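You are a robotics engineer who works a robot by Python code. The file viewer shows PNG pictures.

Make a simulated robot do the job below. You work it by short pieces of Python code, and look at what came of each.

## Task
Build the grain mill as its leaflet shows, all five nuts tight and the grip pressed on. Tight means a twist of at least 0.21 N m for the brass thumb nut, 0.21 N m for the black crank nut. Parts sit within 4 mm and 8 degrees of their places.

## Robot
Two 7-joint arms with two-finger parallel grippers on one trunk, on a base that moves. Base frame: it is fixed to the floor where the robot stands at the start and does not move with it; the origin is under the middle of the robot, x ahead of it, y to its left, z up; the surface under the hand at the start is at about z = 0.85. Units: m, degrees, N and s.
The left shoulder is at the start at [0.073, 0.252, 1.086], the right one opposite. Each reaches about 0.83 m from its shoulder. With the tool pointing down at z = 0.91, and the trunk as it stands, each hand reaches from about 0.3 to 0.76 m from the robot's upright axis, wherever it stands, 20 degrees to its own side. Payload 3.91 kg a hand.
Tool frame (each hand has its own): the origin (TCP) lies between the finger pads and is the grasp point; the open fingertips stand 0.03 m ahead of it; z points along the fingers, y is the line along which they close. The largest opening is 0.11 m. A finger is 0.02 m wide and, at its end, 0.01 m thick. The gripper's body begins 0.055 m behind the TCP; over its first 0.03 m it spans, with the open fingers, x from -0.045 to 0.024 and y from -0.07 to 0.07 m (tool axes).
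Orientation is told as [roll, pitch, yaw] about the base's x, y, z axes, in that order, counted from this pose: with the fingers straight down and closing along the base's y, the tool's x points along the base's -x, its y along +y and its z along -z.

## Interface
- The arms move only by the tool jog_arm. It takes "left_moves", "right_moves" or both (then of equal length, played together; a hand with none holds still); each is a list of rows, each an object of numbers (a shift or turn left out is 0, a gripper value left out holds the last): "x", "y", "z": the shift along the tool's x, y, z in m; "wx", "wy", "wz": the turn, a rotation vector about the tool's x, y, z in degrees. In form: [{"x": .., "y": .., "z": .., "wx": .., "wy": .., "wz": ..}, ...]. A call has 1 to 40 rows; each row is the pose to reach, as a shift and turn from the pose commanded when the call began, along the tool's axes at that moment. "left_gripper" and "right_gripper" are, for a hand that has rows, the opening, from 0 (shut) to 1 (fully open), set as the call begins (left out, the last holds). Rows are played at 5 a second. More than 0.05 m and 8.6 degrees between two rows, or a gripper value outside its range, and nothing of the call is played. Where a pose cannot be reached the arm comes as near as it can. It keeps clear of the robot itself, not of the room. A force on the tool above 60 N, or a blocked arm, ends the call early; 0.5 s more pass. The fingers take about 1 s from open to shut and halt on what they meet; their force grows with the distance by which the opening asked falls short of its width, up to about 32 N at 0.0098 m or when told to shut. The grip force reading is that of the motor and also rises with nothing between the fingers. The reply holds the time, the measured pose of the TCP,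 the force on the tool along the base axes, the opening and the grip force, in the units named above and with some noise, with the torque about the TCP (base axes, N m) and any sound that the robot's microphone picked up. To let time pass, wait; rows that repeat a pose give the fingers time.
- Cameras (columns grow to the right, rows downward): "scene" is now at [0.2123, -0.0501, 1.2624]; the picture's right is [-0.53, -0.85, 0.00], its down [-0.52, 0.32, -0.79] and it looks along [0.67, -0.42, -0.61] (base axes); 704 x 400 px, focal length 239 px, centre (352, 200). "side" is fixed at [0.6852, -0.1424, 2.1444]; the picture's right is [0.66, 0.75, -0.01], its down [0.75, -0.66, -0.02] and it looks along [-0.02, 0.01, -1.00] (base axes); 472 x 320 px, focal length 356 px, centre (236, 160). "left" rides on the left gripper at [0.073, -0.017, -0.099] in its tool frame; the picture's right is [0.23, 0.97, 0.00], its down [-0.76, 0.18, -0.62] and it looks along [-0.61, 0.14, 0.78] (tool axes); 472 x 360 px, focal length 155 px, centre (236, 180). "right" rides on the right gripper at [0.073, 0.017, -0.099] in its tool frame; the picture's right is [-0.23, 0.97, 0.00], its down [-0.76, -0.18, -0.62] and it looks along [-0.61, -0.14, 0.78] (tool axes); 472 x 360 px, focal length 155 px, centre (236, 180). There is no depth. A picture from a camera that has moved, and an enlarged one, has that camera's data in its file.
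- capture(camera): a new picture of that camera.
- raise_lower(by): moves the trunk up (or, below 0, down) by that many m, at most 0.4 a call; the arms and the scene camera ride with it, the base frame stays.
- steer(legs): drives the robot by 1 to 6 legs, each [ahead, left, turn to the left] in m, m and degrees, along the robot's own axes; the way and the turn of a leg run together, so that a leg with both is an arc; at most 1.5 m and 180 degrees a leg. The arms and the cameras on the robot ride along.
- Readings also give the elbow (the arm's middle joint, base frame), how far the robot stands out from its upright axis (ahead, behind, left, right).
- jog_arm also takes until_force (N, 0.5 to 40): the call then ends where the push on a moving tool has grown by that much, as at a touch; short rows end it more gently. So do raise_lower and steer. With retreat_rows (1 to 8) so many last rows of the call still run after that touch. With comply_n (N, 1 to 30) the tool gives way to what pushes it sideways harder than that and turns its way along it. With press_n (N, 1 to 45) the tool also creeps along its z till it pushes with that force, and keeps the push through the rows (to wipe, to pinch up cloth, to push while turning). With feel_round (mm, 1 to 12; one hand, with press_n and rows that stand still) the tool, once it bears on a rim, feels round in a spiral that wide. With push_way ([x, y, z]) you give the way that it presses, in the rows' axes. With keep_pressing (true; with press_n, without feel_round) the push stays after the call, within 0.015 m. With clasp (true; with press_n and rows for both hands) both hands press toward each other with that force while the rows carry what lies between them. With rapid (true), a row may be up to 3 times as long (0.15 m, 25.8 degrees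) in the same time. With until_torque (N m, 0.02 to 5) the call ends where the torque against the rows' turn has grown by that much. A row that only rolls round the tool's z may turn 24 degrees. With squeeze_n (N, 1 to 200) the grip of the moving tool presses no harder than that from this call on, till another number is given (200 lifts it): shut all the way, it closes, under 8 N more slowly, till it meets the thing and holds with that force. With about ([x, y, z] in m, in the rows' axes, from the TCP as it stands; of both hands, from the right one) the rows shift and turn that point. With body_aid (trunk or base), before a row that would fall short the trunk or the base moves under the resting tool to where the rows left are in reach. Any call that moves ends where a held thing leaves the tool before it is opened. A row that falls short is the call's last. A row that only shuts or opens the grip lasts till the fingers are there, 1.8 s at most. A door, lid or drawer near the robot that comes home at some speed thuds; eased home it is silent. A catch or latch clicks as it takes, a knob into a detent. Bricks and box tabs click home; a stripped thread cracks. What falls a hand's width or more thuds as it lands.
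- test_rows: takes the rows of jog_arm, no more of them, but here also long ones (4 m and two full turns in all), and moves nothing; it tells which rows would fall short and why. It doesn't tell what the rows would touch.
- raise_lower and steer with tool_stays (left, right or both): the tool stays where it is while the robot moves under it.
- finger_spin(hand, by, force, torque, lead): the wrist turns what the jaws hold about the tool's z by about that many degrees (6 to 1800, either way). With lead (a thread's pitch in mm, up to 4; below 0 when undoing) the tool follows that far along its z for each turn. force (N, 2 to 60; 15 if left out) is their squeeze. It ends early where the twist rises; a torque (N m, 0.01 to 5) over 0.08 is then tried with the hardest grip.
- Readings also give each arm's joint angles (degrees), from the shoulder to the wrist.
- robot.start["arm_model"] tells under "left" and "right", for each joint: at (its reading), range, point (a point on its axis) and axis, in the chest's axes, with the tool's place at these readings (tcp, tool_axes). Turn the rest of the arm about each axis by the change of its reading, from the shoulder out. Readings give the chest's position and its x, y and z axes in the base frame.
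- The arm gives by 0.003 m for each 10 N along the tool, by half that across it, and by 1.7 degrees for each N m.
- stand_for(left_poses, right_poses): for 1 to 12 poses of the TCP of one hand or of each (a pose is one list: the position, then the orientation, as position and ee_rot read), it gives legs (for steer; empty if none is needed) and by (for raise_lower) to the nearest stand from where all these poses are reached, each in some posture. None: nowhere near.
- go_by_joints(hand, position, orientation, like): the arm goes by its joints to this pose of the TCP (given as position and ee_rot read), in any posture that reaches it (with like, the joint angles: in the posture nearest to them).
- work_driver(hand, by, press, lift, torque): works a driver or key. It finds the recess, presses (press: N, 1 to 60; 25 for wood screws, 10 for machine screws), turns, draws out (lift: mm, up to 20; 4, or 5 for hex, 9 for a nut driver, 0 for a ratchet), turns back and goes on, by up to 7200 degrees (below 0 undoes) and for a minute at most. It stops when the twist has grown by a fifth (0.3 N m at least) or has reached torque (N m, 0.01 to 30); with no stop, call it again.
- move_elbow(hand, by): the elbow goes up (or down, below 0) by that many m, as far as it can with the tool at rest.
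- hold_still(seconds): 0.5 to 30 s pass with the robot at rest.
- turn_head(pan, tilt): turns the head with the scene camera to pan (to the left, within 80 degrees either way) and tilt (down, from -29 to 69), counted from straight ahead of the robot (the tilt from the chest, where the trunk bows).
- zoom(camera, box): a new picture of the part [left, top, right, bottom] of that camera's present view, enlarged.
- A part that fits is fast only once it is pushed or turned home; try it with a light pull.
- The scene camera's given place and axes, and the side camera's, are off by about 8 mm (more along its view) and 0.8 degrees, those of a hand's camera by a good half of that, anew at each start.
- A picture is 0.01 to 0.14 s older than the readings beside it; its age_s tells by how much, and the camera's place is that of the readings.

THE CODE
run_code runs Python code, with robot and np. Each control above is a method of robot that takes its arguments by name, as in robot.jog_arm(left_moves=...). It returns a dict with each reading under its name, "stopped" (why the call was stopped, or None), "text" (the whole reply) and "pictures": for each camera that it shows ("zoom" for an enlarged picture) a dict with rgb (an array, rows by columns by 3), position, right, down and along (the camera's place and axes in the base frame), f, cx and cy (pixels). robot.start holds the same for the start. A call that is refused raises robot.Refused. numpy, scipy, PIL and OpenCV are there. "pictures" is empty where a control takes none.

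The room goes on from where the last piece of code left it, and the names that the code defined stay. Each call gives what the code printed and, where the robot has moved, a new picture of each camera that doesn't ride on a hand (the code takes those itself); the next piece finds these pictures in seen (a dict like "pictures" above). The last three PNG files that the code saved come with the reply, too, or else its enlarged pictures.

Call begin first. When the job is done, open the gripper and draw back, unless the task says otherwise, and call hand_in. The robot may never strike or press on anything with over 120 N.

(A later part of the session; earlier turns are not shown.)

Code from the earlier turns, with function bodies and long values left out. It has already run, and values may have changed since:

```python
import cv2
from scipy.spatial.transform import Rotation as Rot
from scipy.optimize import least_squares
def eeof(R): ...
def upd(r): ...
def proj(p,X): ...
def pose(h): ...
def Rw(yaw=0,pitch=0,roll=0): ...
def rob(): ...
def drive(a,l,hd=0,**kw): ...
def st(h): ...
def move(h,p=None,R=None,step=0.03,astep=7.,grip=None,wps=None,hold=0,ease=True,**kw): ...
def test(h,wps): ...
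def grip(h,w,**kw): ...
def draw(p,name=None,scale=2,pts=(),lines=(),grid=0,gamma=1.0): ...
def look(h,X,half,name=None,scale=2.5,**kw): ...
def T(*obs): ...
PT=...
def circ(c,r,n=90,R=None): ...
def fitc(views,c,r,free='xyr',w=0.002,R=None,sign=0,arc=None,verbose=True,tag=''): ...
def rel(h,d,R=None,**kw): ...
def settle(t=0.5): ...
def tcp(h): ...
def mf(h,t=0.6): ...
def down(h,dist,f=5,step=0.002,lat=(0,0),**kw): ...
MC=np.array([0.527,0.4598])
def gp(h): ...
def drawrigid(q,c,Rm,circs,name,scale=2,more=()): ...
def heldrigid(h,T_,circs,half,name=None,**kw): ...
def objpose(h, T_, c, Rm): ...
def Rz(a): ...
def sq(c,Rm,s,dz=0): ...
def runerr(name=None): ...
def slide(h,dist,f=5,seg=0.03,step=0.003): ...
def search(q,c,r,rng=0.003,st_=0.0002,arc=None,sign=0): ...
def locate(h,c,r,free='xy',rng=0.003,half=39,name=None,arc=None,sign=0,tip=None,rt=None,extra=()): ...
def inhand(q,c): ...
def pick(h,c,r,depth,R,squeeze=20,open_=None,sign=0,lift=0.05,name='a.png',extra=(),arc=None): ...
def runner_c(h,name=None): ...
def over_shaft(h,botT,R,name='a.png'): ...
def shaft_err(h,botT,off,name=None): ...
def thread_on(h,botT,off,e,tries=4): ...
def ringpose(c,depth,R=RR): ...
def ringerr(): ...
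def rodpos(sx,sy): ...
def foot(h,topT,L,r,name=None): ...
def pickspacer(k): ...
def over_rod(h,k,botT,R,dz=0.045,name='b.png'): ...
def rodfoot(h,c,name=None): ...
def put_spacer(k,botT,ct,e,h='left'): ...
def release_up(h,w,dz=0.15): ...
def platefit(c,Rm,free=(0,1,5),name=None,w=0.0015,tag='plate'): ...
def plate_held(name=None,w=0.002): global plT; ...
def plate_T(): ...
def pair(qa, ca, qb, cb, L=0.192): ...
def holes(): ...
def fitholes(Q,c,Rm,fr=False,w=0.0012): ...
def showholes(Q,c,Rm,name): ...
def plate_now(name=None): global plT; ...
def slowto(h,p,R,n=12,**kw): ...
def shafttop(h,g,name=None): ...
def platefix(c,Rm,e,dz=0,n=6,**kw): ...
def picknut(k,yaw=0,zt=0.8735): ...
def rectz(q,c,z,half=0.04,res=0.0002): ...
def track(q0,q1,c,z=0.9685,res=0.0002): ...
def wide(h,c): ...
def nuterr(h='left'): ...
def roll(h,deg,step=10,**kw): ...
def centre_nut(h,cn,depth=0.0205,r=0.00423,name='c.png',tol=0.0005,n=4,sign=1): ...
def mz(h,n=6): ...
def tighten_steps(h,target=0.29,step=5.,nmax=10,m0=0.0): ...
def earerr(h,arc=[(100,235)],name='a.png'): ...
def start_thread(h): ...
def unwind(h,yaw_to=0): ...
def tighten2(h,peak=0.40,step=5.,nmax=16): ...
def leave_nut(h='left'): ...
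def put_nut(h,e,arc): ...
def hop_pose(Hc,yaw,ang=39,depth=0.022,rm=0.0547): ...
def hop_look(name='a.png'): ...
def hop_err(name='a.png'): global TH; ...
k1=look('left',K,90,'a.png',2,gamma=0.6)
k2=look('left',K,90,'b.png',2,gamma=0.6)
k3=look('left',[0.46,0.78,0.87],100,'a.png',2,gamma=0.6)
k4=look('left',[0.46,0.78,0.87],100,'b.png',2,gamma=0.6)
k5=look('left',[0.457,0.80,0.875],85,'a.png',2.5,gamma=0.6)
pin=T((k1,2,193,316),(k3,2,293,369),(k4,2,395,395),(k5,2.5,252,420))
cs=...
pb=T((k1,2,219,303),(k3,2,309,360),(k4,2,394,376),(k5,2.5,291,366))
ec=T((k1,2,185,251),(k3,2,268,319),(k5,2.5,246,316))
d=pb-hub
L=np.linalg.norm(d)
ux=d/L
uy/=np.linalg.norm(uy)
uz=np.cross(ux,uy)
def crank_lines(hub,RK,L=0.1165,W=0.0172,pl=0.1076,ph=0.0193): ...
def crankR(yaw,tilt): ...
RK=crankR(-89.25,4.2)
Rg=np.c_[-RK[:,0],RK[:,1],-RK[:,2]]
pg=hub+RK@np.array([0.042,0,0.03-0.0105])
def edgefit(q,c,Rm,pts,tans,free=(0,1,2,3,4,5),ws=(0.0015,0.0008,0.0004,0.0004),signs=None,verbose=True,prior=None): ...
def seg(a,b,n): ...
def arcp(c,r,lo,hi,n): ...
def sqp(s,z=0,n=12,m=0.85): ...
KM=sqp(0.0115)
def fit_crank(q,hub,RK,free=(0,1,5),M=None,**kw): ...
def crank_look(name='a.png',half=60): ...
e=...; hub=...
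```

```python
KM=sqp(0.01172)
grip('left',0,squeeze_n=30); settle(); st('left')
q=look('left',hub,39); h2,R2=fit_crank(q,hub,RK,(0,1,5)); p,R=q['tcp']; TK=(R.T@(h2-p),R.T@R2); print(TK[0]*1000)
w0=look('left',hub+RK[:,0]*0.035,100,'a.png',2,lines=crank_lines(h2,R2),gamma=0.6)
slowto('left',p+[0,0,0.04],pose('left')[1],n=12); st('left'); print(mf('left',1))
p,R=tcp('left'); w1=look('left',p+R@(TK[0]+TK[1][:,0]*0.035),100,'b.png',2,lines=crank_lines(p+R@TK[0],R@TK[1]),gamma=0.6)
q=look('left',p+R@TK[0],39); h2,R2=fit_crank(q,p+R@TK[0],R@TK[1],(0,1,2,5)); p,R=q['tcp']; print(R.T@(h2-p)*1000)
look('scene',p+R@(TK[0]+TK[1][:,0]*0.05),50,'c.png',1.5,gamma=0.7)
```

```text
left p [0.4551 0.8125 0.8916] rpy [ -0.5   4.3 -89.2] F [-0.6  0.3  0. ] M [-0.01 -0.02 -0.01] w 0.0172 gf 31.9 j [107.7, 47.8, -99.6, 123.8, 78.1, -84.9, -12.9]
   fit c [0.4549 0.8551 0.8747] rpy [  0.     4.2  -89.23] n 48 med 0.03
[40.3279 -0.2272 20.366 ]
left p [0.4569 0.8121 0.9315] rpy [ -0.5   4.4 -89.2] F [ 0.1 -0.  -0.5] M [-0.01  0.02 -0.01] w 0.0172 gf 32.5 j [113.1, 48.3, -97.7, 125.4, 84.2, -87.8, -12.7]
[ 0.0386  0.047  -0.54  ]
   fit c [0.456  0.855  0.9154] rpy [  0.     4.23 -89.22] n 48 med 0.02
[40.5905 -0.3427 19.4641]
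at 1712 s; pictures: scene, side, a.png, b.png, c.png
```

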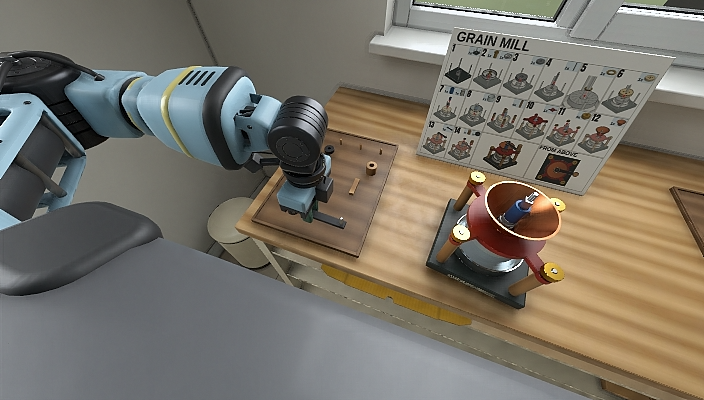

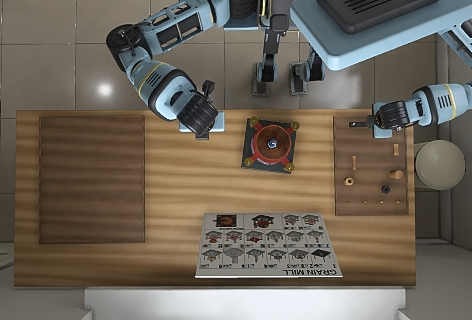

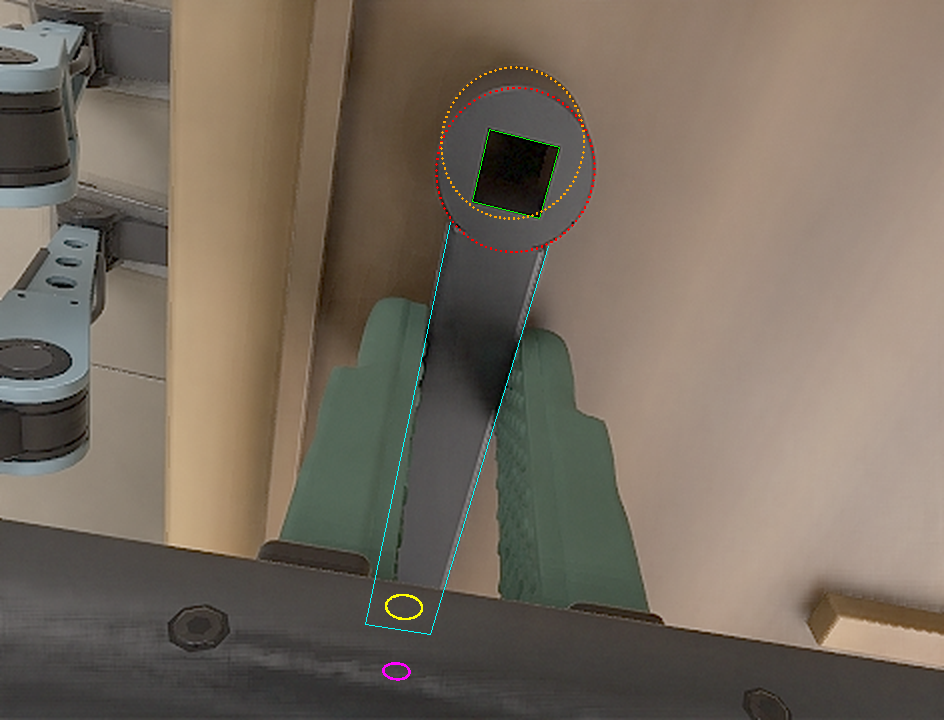

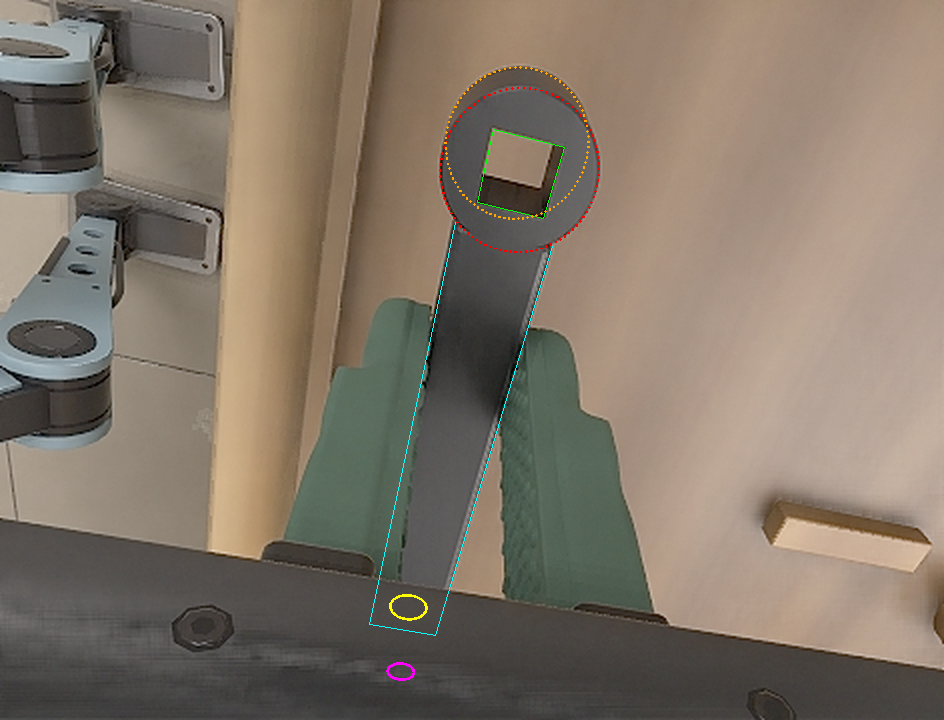

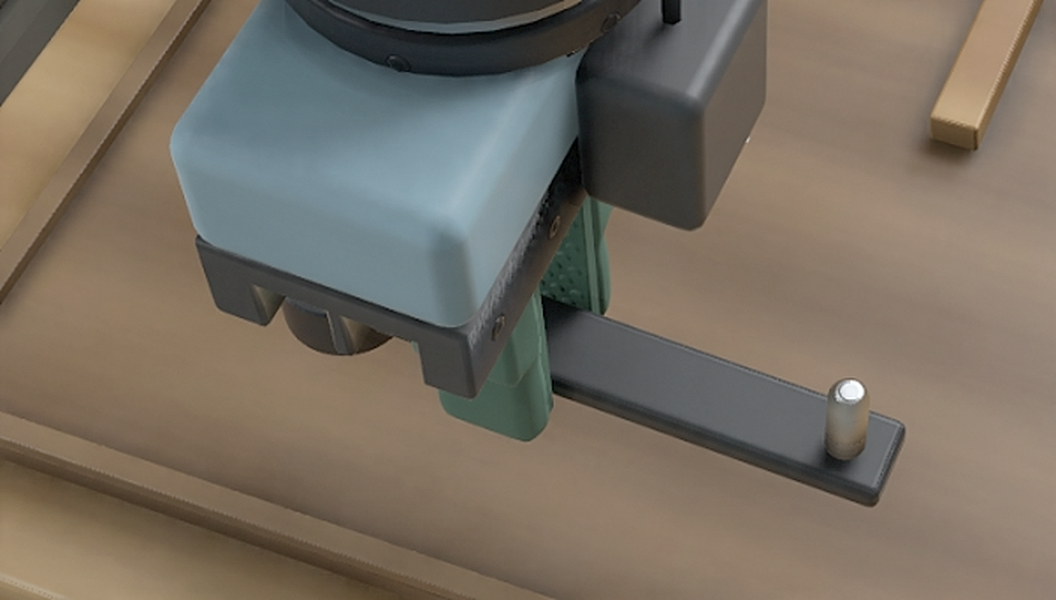

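```python
pg,Rg=objpose('left',TK,[0.50,0.86,1.105],crankR(-97.5,0))
slowto('left',pg,Rg,n=20)
drive(0.074,0.41); print(rob())
upd(robot.turn_head(pan=5,tilt=50))
pg,Rg=objpose('left',TK,[*MC,1.095],crankR(-97.5,0))
print(test('left',[(pg,Rg),(pg-[0,0,0.06],Rg)]))
slowto('left',pg,Rg,n=20); st('left')
p,R=tcp('left'); q=look('left',p+R@TK[0],39); h2,R2=fit_crank(q,p+R@TK[0],R@TK[1],(0,1,5)); p,R=q['tcp']; print(R.T@(h2-p)*1000)
draw(q,'a.png',2,lines=crank_lines(h2,R2)+[circ([*MC,1.0505],0.003),sq([*MC,1.036],Rz(-7),0.0107)],gamma=0.7)
look('scene',[*MC,1.04],70,'c.png',1.5,gamma=0.8)
```

```text
drive None [ 0.0782  0.4191 -0.3   ]
[ 0.0782  0.4191 -0.3   ]
every row is in reach
left p [0.5229 0.4184 1.116 ] rpy [ -0.1   0.2 -97.6] F [-0.7 -0.6  0.1] M [ 0.03 -0.    0.  ] w 0.0172 gf 31.7 j [126.0, 13.0, -82.0, 93.0, 103.2, -100.2, -15.3]
   fit c [0.5275 0.4588 1.0959] rpy [  0.26   0.09 -97.42] n 48 med 0.05
[40.3382 -0.2096 20.3659]
at 1726 s; pictures: scene, side, a.png, c.png
```

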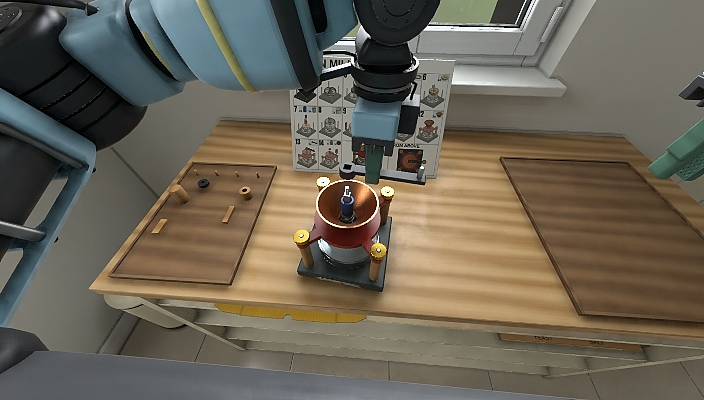

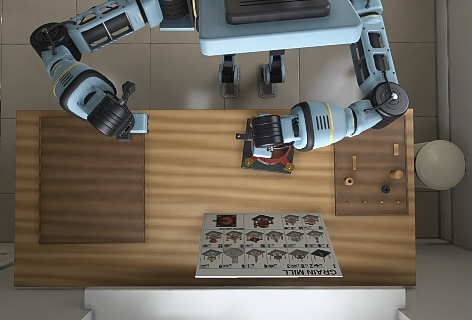

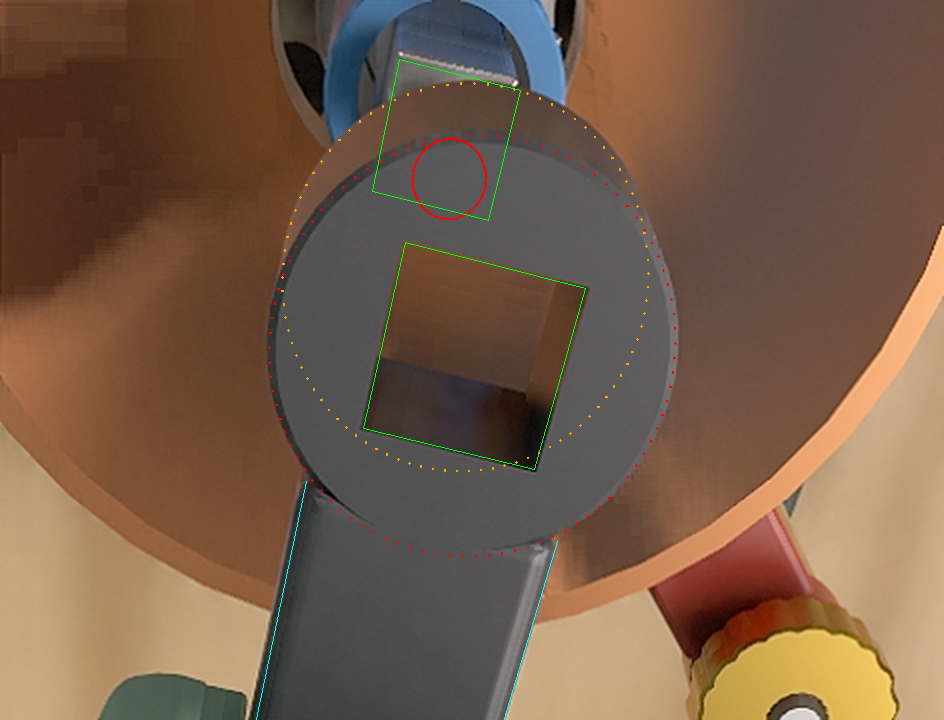

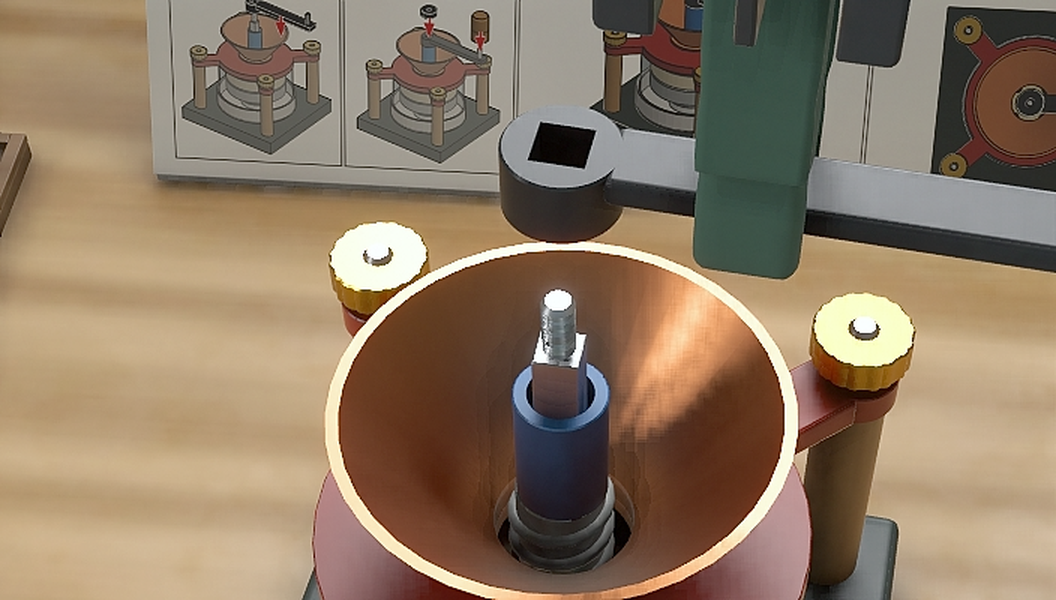

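```python
def crank_err(name='a.png',arc=None,g=None):
    p,R=tcp('left'); q=look('left',p+R@TK[0],30); h2,R2=fit_crank(q,p+R@TK[0],R@TK[1],(0,1),verbose=False)
    g=np.r_[MC[0],MC[1],1.0505] if g is None else g
    t=search(q,g,0.003,0.002,0.0001,arc=arc,sign=-1); t,_=fitc(q,t,0.003,'xy',w=0.0005,arc=arc,sign=-1,verbose=False)
    e=t-h2; print('hub',h2,'stub',t,'err',(e*1000).round(2),'rpy',Rot.from_matrix(R2).as_euler('xyz',degrees=True).round(2))
    if name: draw(q,name,2,lines=[circ(t,0.003),sq(h2,R2,0.01172),sq(t-[0,0,0.0145],Rz(-7),0.0107),sq(h2,R2,0.01172,-0.0165)],gamma=0.8)
    return e,t
p,R=tcp('left'); h2=p+R@TK[0]
rel('left',np.r_[MC[0],MC[1]+0.0005,1.071]-h2,Rg,step=0.008); settle()
e,t=crank_err(arc=[(180,360)])
look('scene',[*MC,1.04],35,'c.png',1.5,gamma=0.8)
```

```text
hub [0.5256 0.4599 1.0698] stub [0.5291 0.4612 1.0505] err [  3.53   1.28 -19.25] rpy [ -0.19   0.01 -97.61]
at 1728 s; pictures: scene, side, a.png, c.png
```

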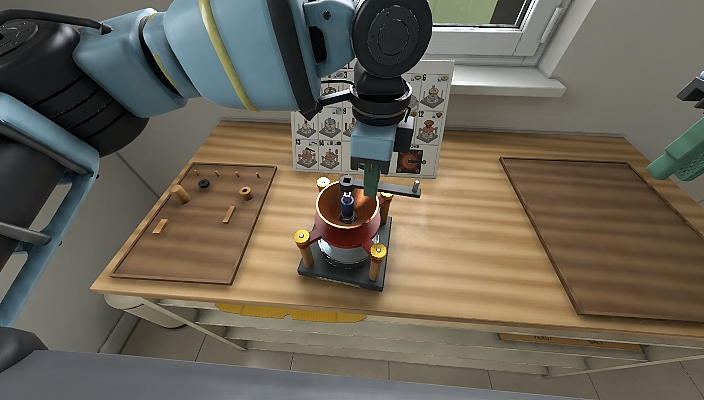

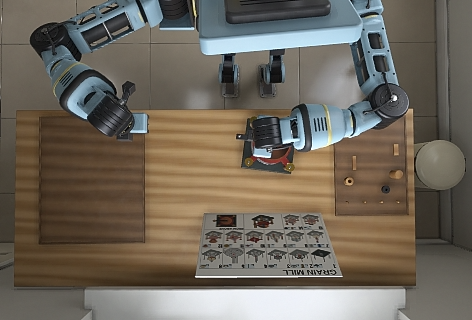

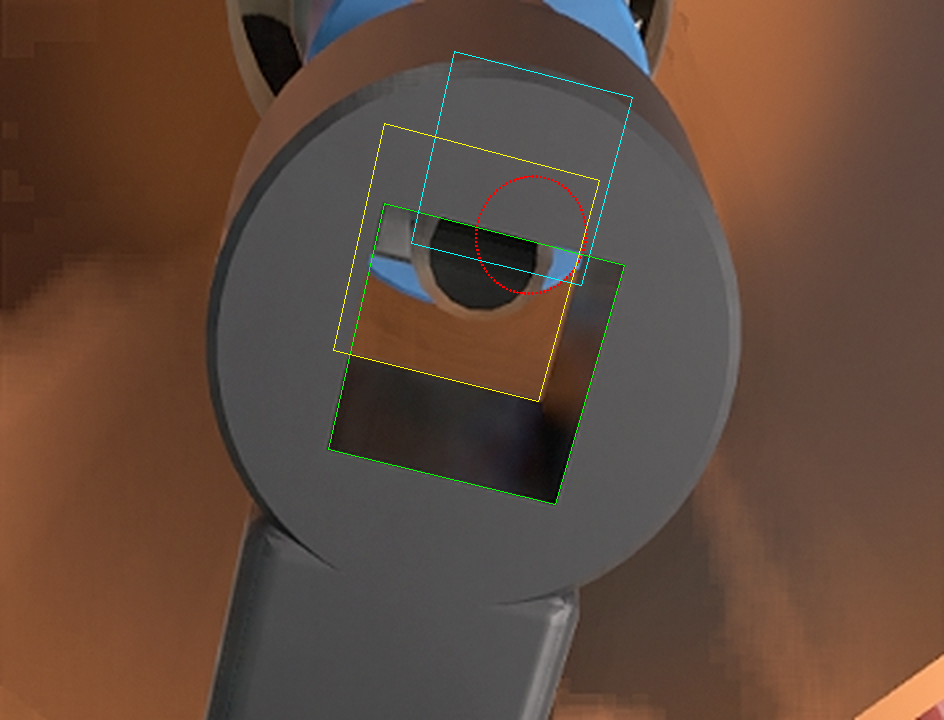

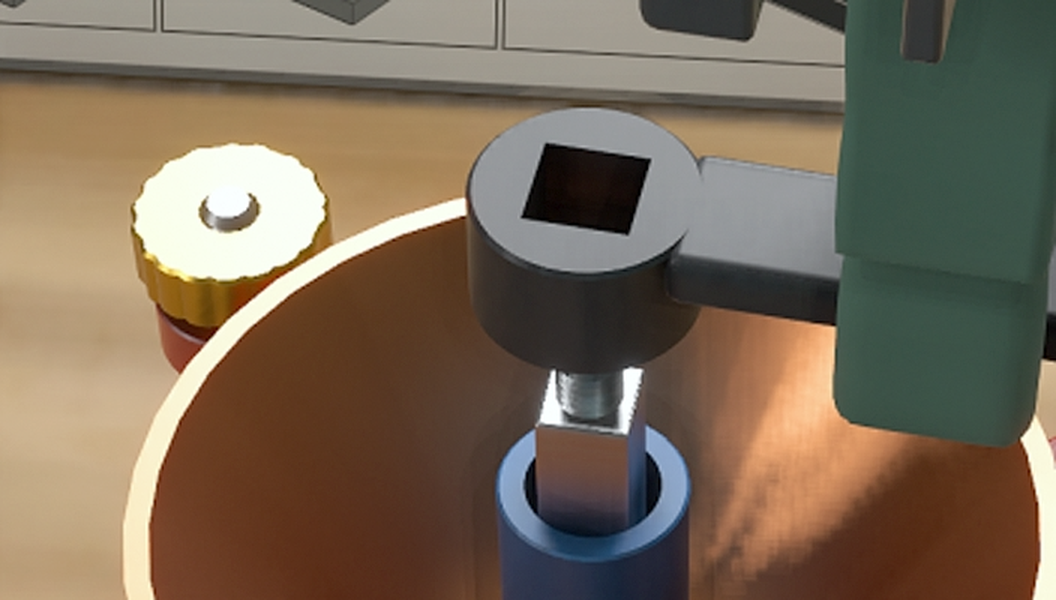

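```python
def crank_err(name='a.png',arc=None,g=None,sign=1):
    p,R=tcp('left'); q=look('left',p+R@TK[0],30); h2,R2=fit_crank(q,p+R@TK[0],R@TK[1],(0,1),verbose=False)
    g=np.r_[h2[0],h2[1],1.0505] if g is None else g
    t=search(q,g,0.003,0.002,0.0001,arc=arc,sign=sign); t,_=fitc(q,t,0.003,'xy',w=0.0005,arc=arc,sign=sign,verbose=False)
    e=t-h2; print('hub',h2,'stub',t,'err',(e*1000).round(2),'rpy',Rot.from_matrix(R2).as_euler('xyz',degrees=True).round(2))
    if name: draw(q,name,2,lines=[circ(t,0.003),sq(h2,R2,0.01172),sq(t-[0,0,0.0145],Rz(-7),0.0107),sq(h2,R2,0.01172,-0.0165)],gamma=0.8)
    return e,t
e,t=crank_err('b.png',arc=[(180,360)])
if np.hypot(*e[:2])<0.0018:
    r,p,F=down('left',0.004,2.5,step=0.001,lat=e[:2])
    r,p,F=down('left',0.0105,2.5,step=0.001)
    e,t=crank_err()
```

```text
hub [0.5256 0.4599 1.0698] stub [0.5267 0.4601 1.0505] err [  1.06   0.14 -19.25] rpy [ -0.19   0.01 -97.61]
   down: stopped False tcp [0.5221 0.4204 1.0863] F [-0.1 -0.  -0.8] M [-0.05  0.01  0.01]
   down: stopped False tcp [0.5224 0.4205 1.0753] F [-0.2 -0.1 -0.7] M [0.   0.01 0.01]
hub [0.5274 0.4606 1.0549] stub [0.5278 0.4625 1.0505] err [ 0.37  1.88 -4.45] rpy [ -0.24  -0.01 -97.57]
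at 1732 s; pictures: scene, side, b.png, a.png
```

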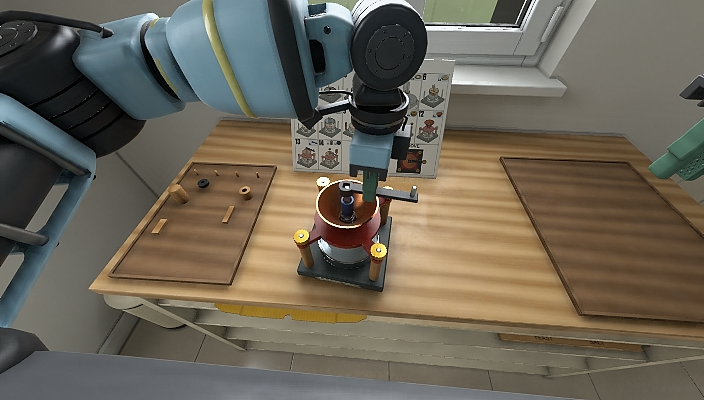

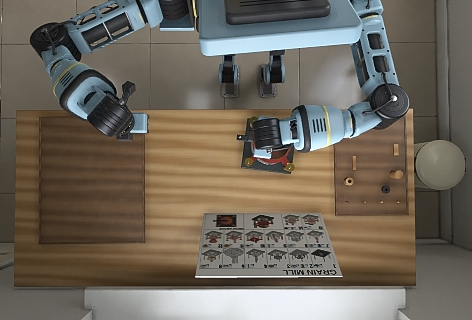

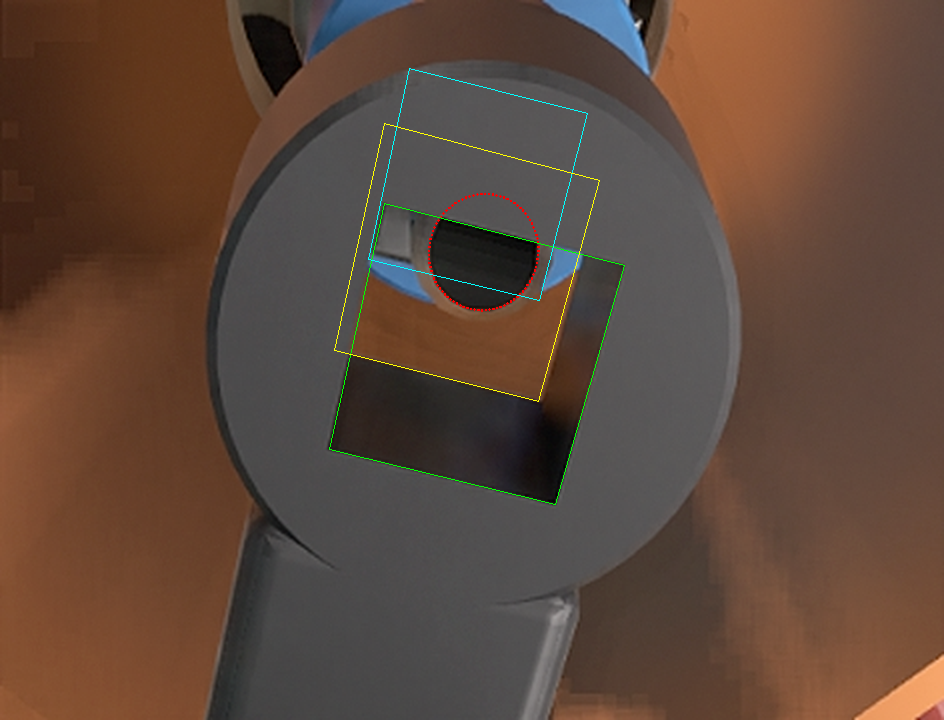

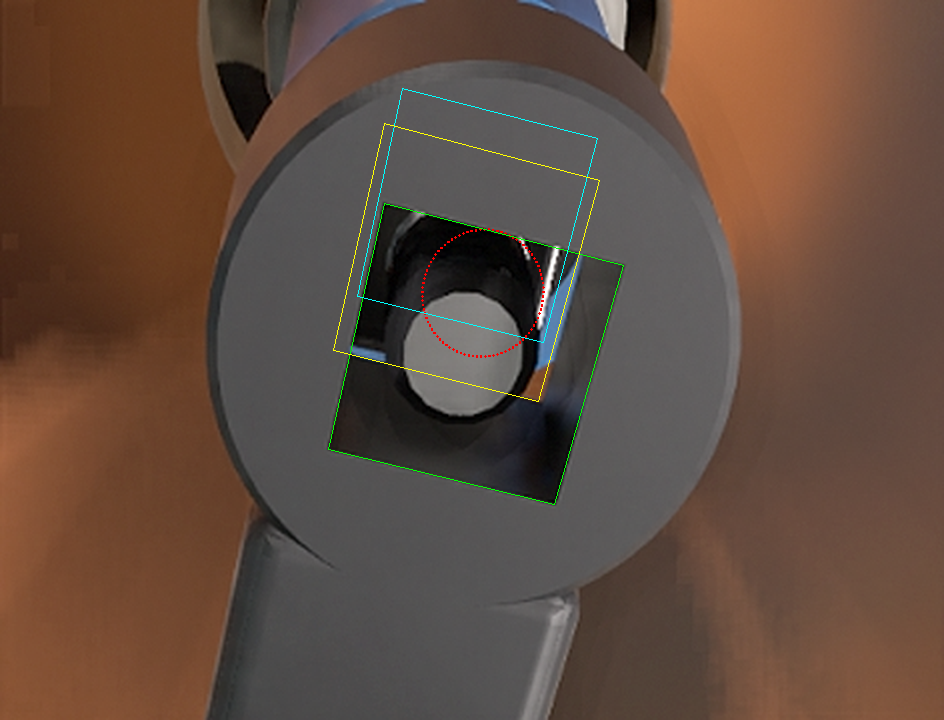

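```python
e,t=crank_err(sign=-1)
for i in range(4):
    if np.hypot(*e[:2])<0.0005: break
    rel('left',[e[0]*0.9,e[1]*0.9,0]); settle(); e,t=crank_err(sign=-1)
r,p,F=down('left',0.008,2.5,step=0.0007,lat=e[:2]*0.8)
e,t=crank_err('b.png',sign=-1,g=t)
look('scene',[*MC,1.04],35,'c.png',1.5,gamma=0.8)
```

```text
hub [0.5274 0.4606 1.0549] stub [0.5272 0.4595 1.0505] err [-0.23 -1.11 -4.45] rpy [ -0.24  -0.01 -97.57]
hub [0.5262 0.4601 1.0551] stub [0.5269 0.4608 1.0505] err [ 0.71  0.65 -4.55] rpy [ -0.21   0.03 -97.62]
hub [0.5271 0.4615 1.0554] stub [0.5268 0.4611 1.0505] err [-0.29 -0.4  -4.9 ] rpy [ -0.18  -0.01 -97.56]
   down: stopped False tcp [0.5219 0.4207 1.0676] F [ 0.1  0.  -0.8] M [0.02 0.01 0.01]
hub [0.5268 0.4608 1.0472] stub [0.5267 0.4609 1.0505] err [-0.1   0.16  3.25] rpy [ -0.23  -0.02 -97.63]
at 1738 s; pictures: scene, side, a.png, b.png, c.png
```

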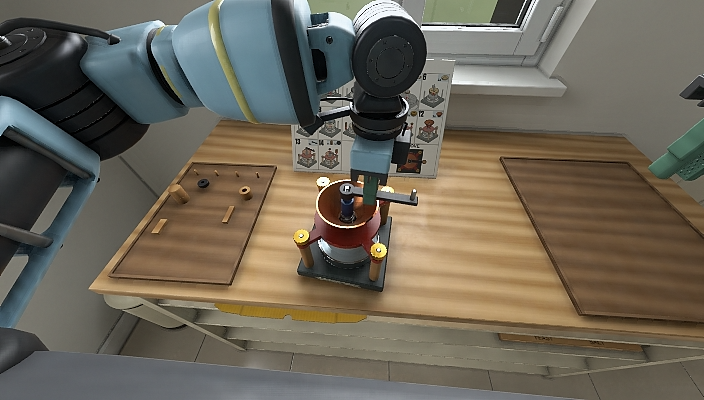

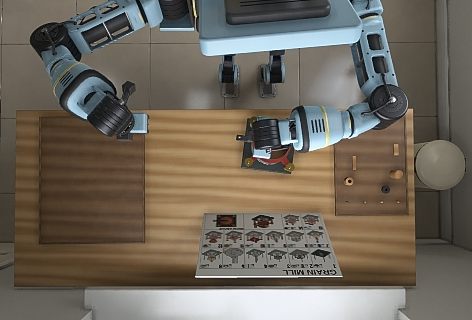

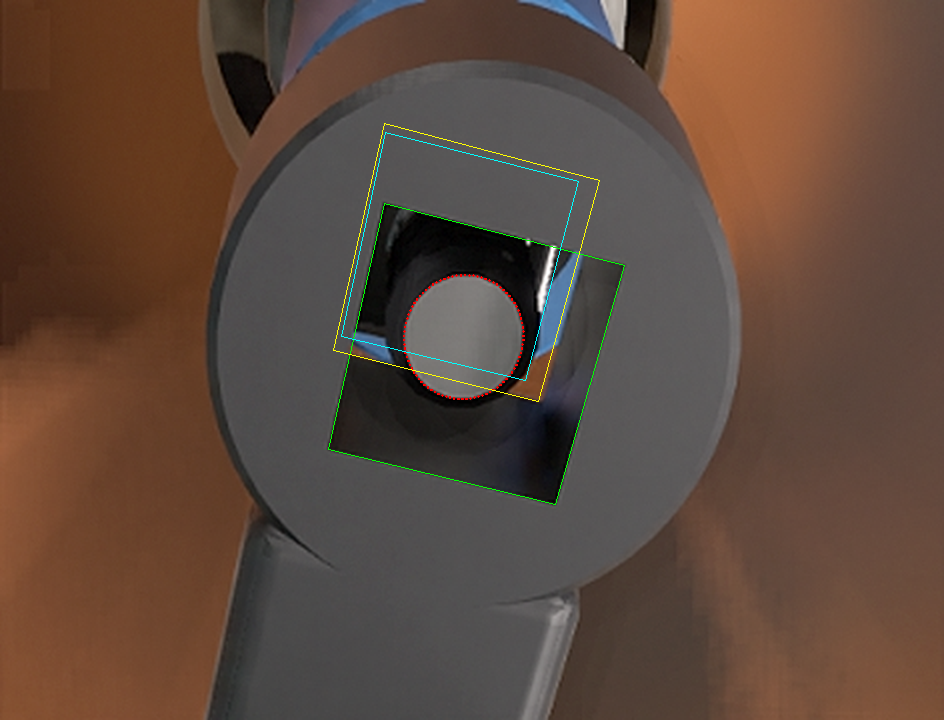

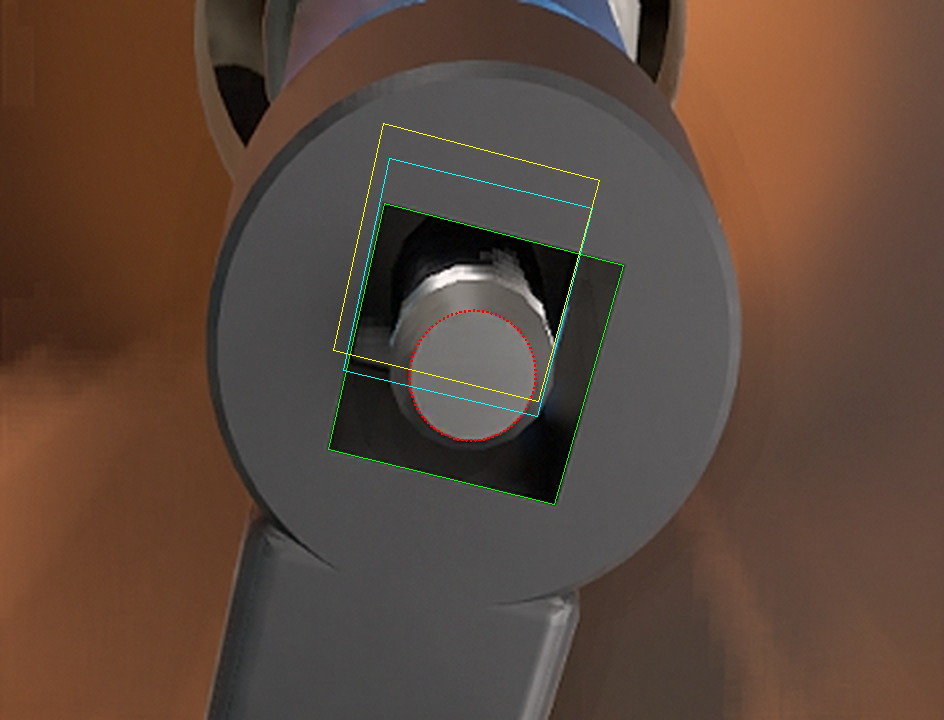

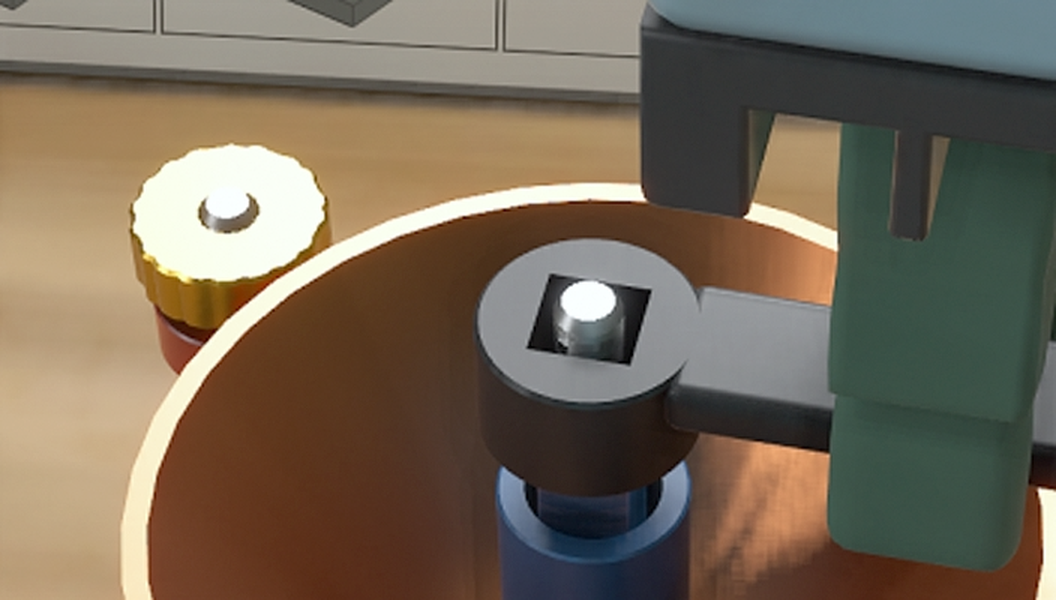

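```python
r,p,F=down('left',0.016,3,step=0.001)
e,t=crank_err('b.png',sign=-1,g=t)
look('scene',[*MC,1.03],35,'c.png',1.5,gamma=0.7)
```

```text
>> stopped in row 15 (left hand): force
   down: stopped True tcp [0.5214 0.4205 1.0549] F [ 0.2 -0.2 -0. ] M [ 0.03 -0.03 -0.04]
hub [0.527  0.4603 1.0346] stub [0.5267 0.4608 1.0505] err [-0.28  0.54 15.94] rpy [ -0.14   0.01 -97.63]
at 1742 s; pictures: scene, side, b.png, c.png
```

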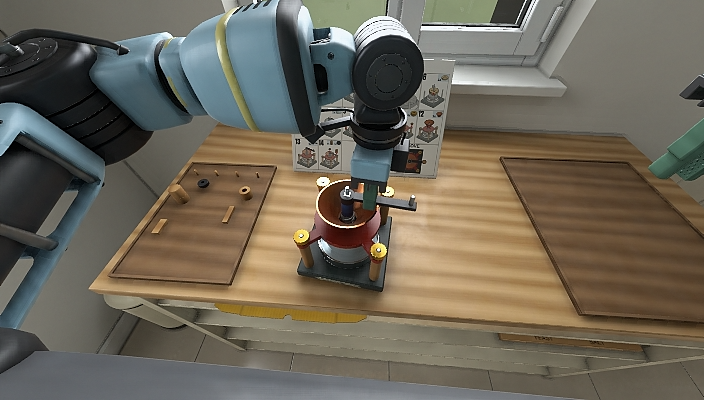

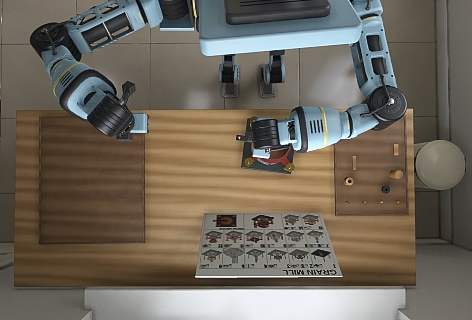

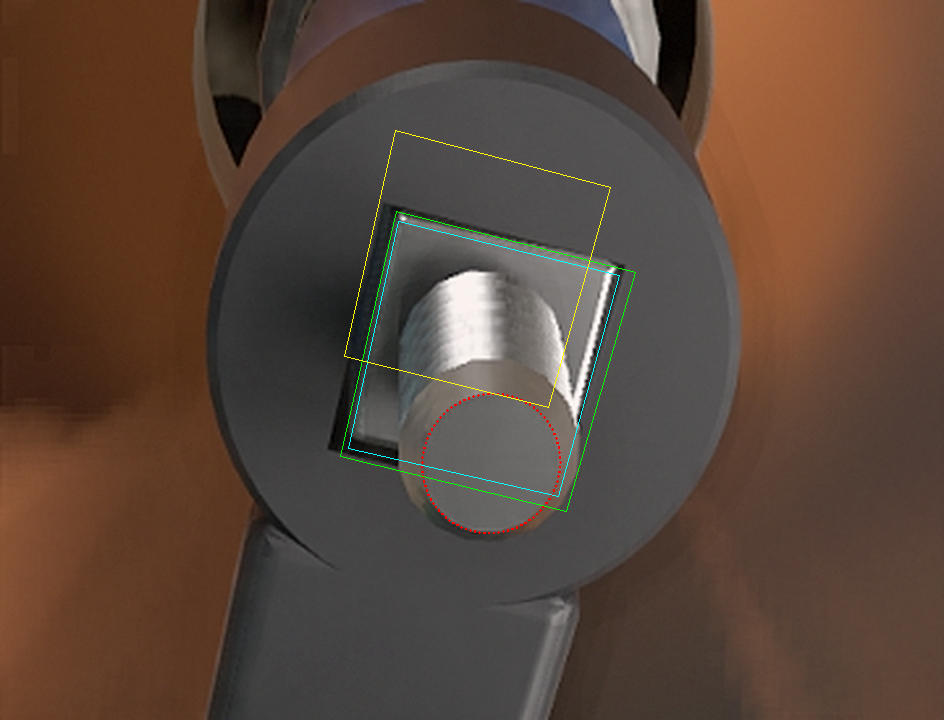

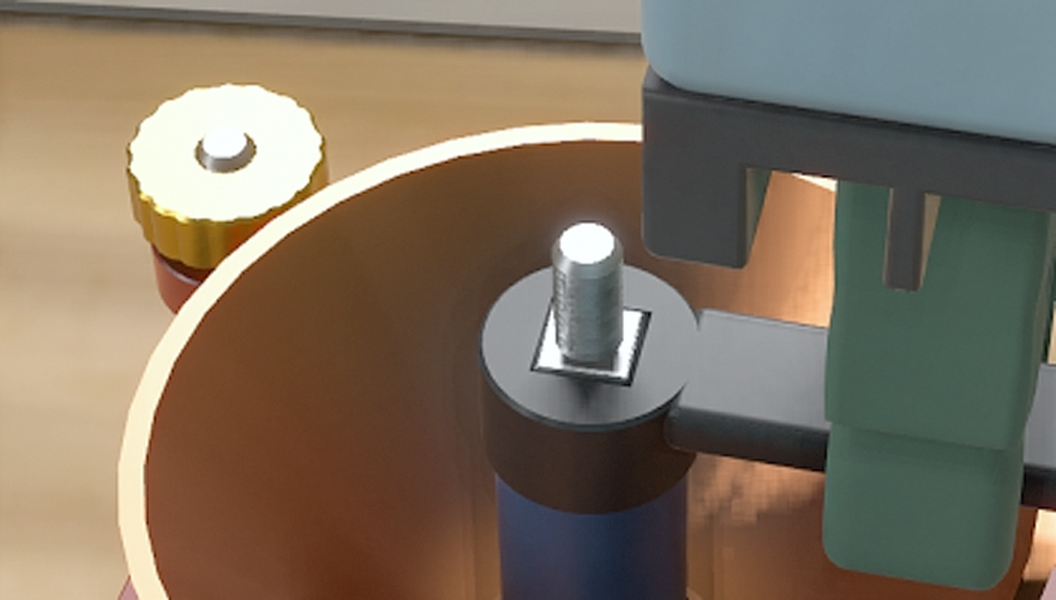

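```python
grip('left',0.032); settle()
rel('left',[0,0,0.045],step=0.01); settle()
KH=np.array([0.5268,0.4605,1.0350]); RKm=crankR(-97.6,0)
q=look('left',KH+RKm[:,0]*0.04,85,'a.png',2,lines=crank_lines(KH,RKm),gamma=0.8)
rel('left',[0,0,0.04]); move('left',[0.56,0.66,1.14],Rw(-30),astep=8)
look('scene',KH+RKm[:,0]*0.04,50,'c.png',1.5,gamma=0.8)
c=picknut('black') if 'black' in PT else None
print(PT.keys())
```

```text
dict_keys(['bush', 'nutA', 'nutB', 'nutC', 'washer', 'auger', 'hub', 'black', 'sleeve', 'shaft', 'sp1', 'sp2', 'sp3', 'sp4', 'grip', 'nutD', 'collar', 'blk1a', 'blk1b', 'blk2', 'runner', 'bed', 'plate', 'pan', 'panc', 'ring', 'hopper'])
at 1754 s; pictures: scene, side, a.png, c.png
```

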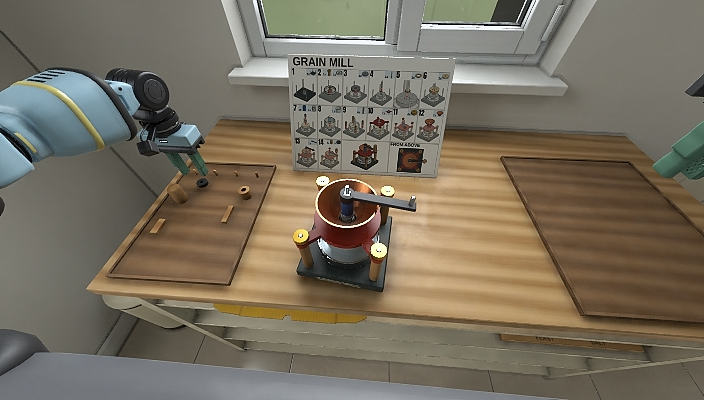

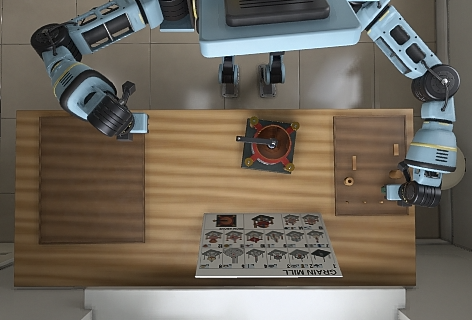

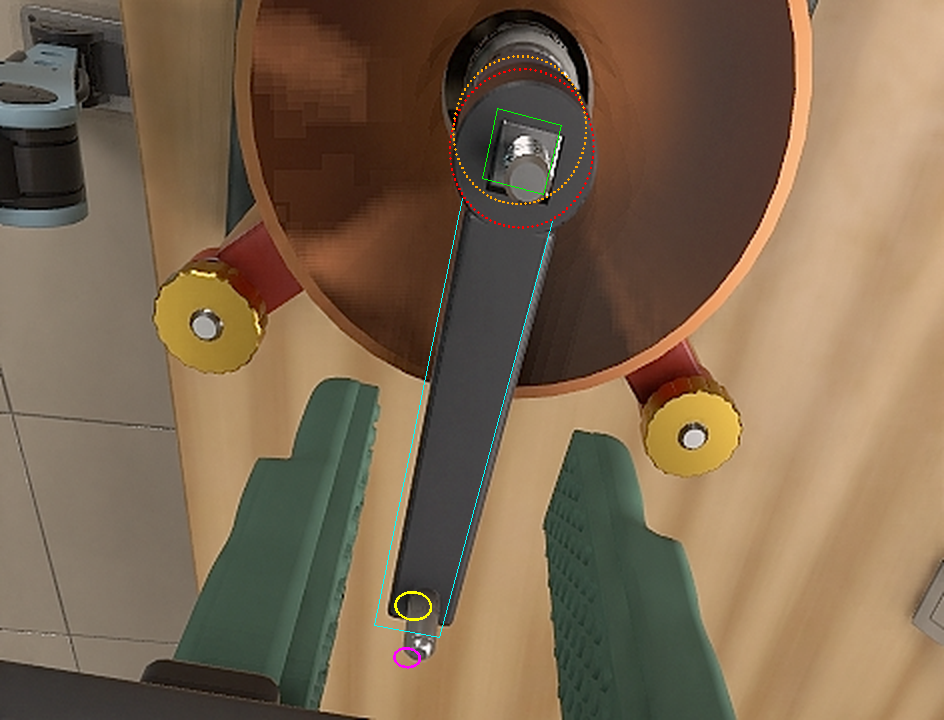

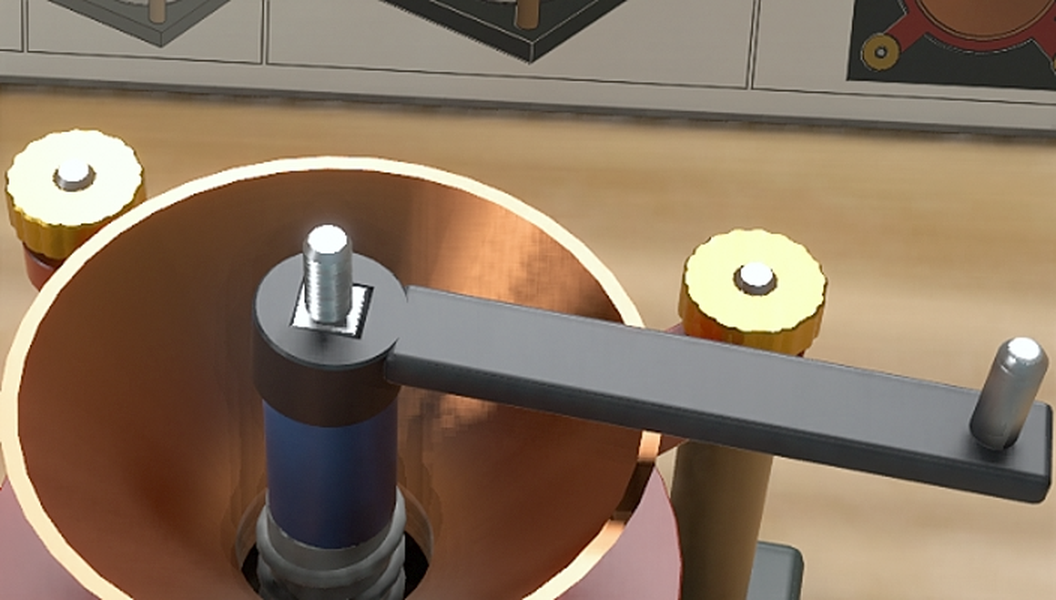

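```python
c,_,e,q=locate('left',c,0.00423,sign=1,rng=0.005,name='a.png'); st('left')
if np.hypot(*e[:2])<0.005:
    nT=pick('left',c,0.00423,0.010,Rw(0),open_=0.038,sign=1,lift=0.04,name='b.png')
    botT=nT+[0,0,0.0155]
p,R=tcp('left'); look('scene',p+R@nT,25,'c.png',1.2,gamma=0.7)
```

```text
c [0.685  0.8747 0.8735] d 8.46 good 90 tool [ 0.21  0.69 60.83] err [  0.01   0.69 -60.83]
left p [0.6852 0.8734 0.9344] rpy [ 0.  -0.2  0. ] F [ 0.1  0.5 -0.2] M [-0.02 -0.01  0.01] w 0.0401 gf 0.0 j [113.3, 47.9, -97.6, 57.3, 94.0, -83.0, 9.5]
  c [0.685  0.8747 0.8735] d 8.46 good 89 tool [ 0.22  0.71 60.83] err [ -0.01   0.7  -60.83]
  c [0.6849 0.8748 0.8735] d 8.46 good 90 tool [ 0.4   1.25 35.58] err [ -0.31   1.21 -35.59]
   down: stopped False tcp [0.6843 0.8755 0.8938] F [ 0.   0.3 -0. ] M [-0.03  0.01  0.01]
  c [0.6846 0.8738 0.8735] d 8.46 good 90 tool [-0.25 -1.73 20.27] err [  0.32  -1.74 -20.27]
  c [0.6844 0.8752 0.8735] d 8.46 good 90 tool [-0.31 -0.3  20.43] err [  0.39  -0.32 -20.42]
left p [0.6833 0.8757 0.8935] rpy [-0.1 -0.2 -0.2] F [ 0.2 -0.5  0.8] M [-0.03  0.02 -0.03] w 0.0268 gf 18.4 j [108.7, 47.0, -97.0, 55.5, 93.2, -79.1, 8.6]
  c [0.6844 0.8752 0.8735] d 8.46 good 90 tool [-0.34 -0.25 20.42] err [  0.41  -0.27 -20.42]
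  c [0.686  0.8744 0.913 ] d 8.46 good 82 tool [-0.35 -0.24 20.42] err [  0.29  -0.29 -20.42]
left p [0.6853 0.8751 0.9335] rpy [-0.1  0.1  0.1] F [ 0.2  0.1 -0.8] M [-0.06  0.03  0.01] w 0.0268 gf 18.0 j [111.2, 47.1, -96.2, 55.4, 93.3, -83.0, 8.5]
at 1763 s; pictures: scene, side, a.png, b.png, c.png
```

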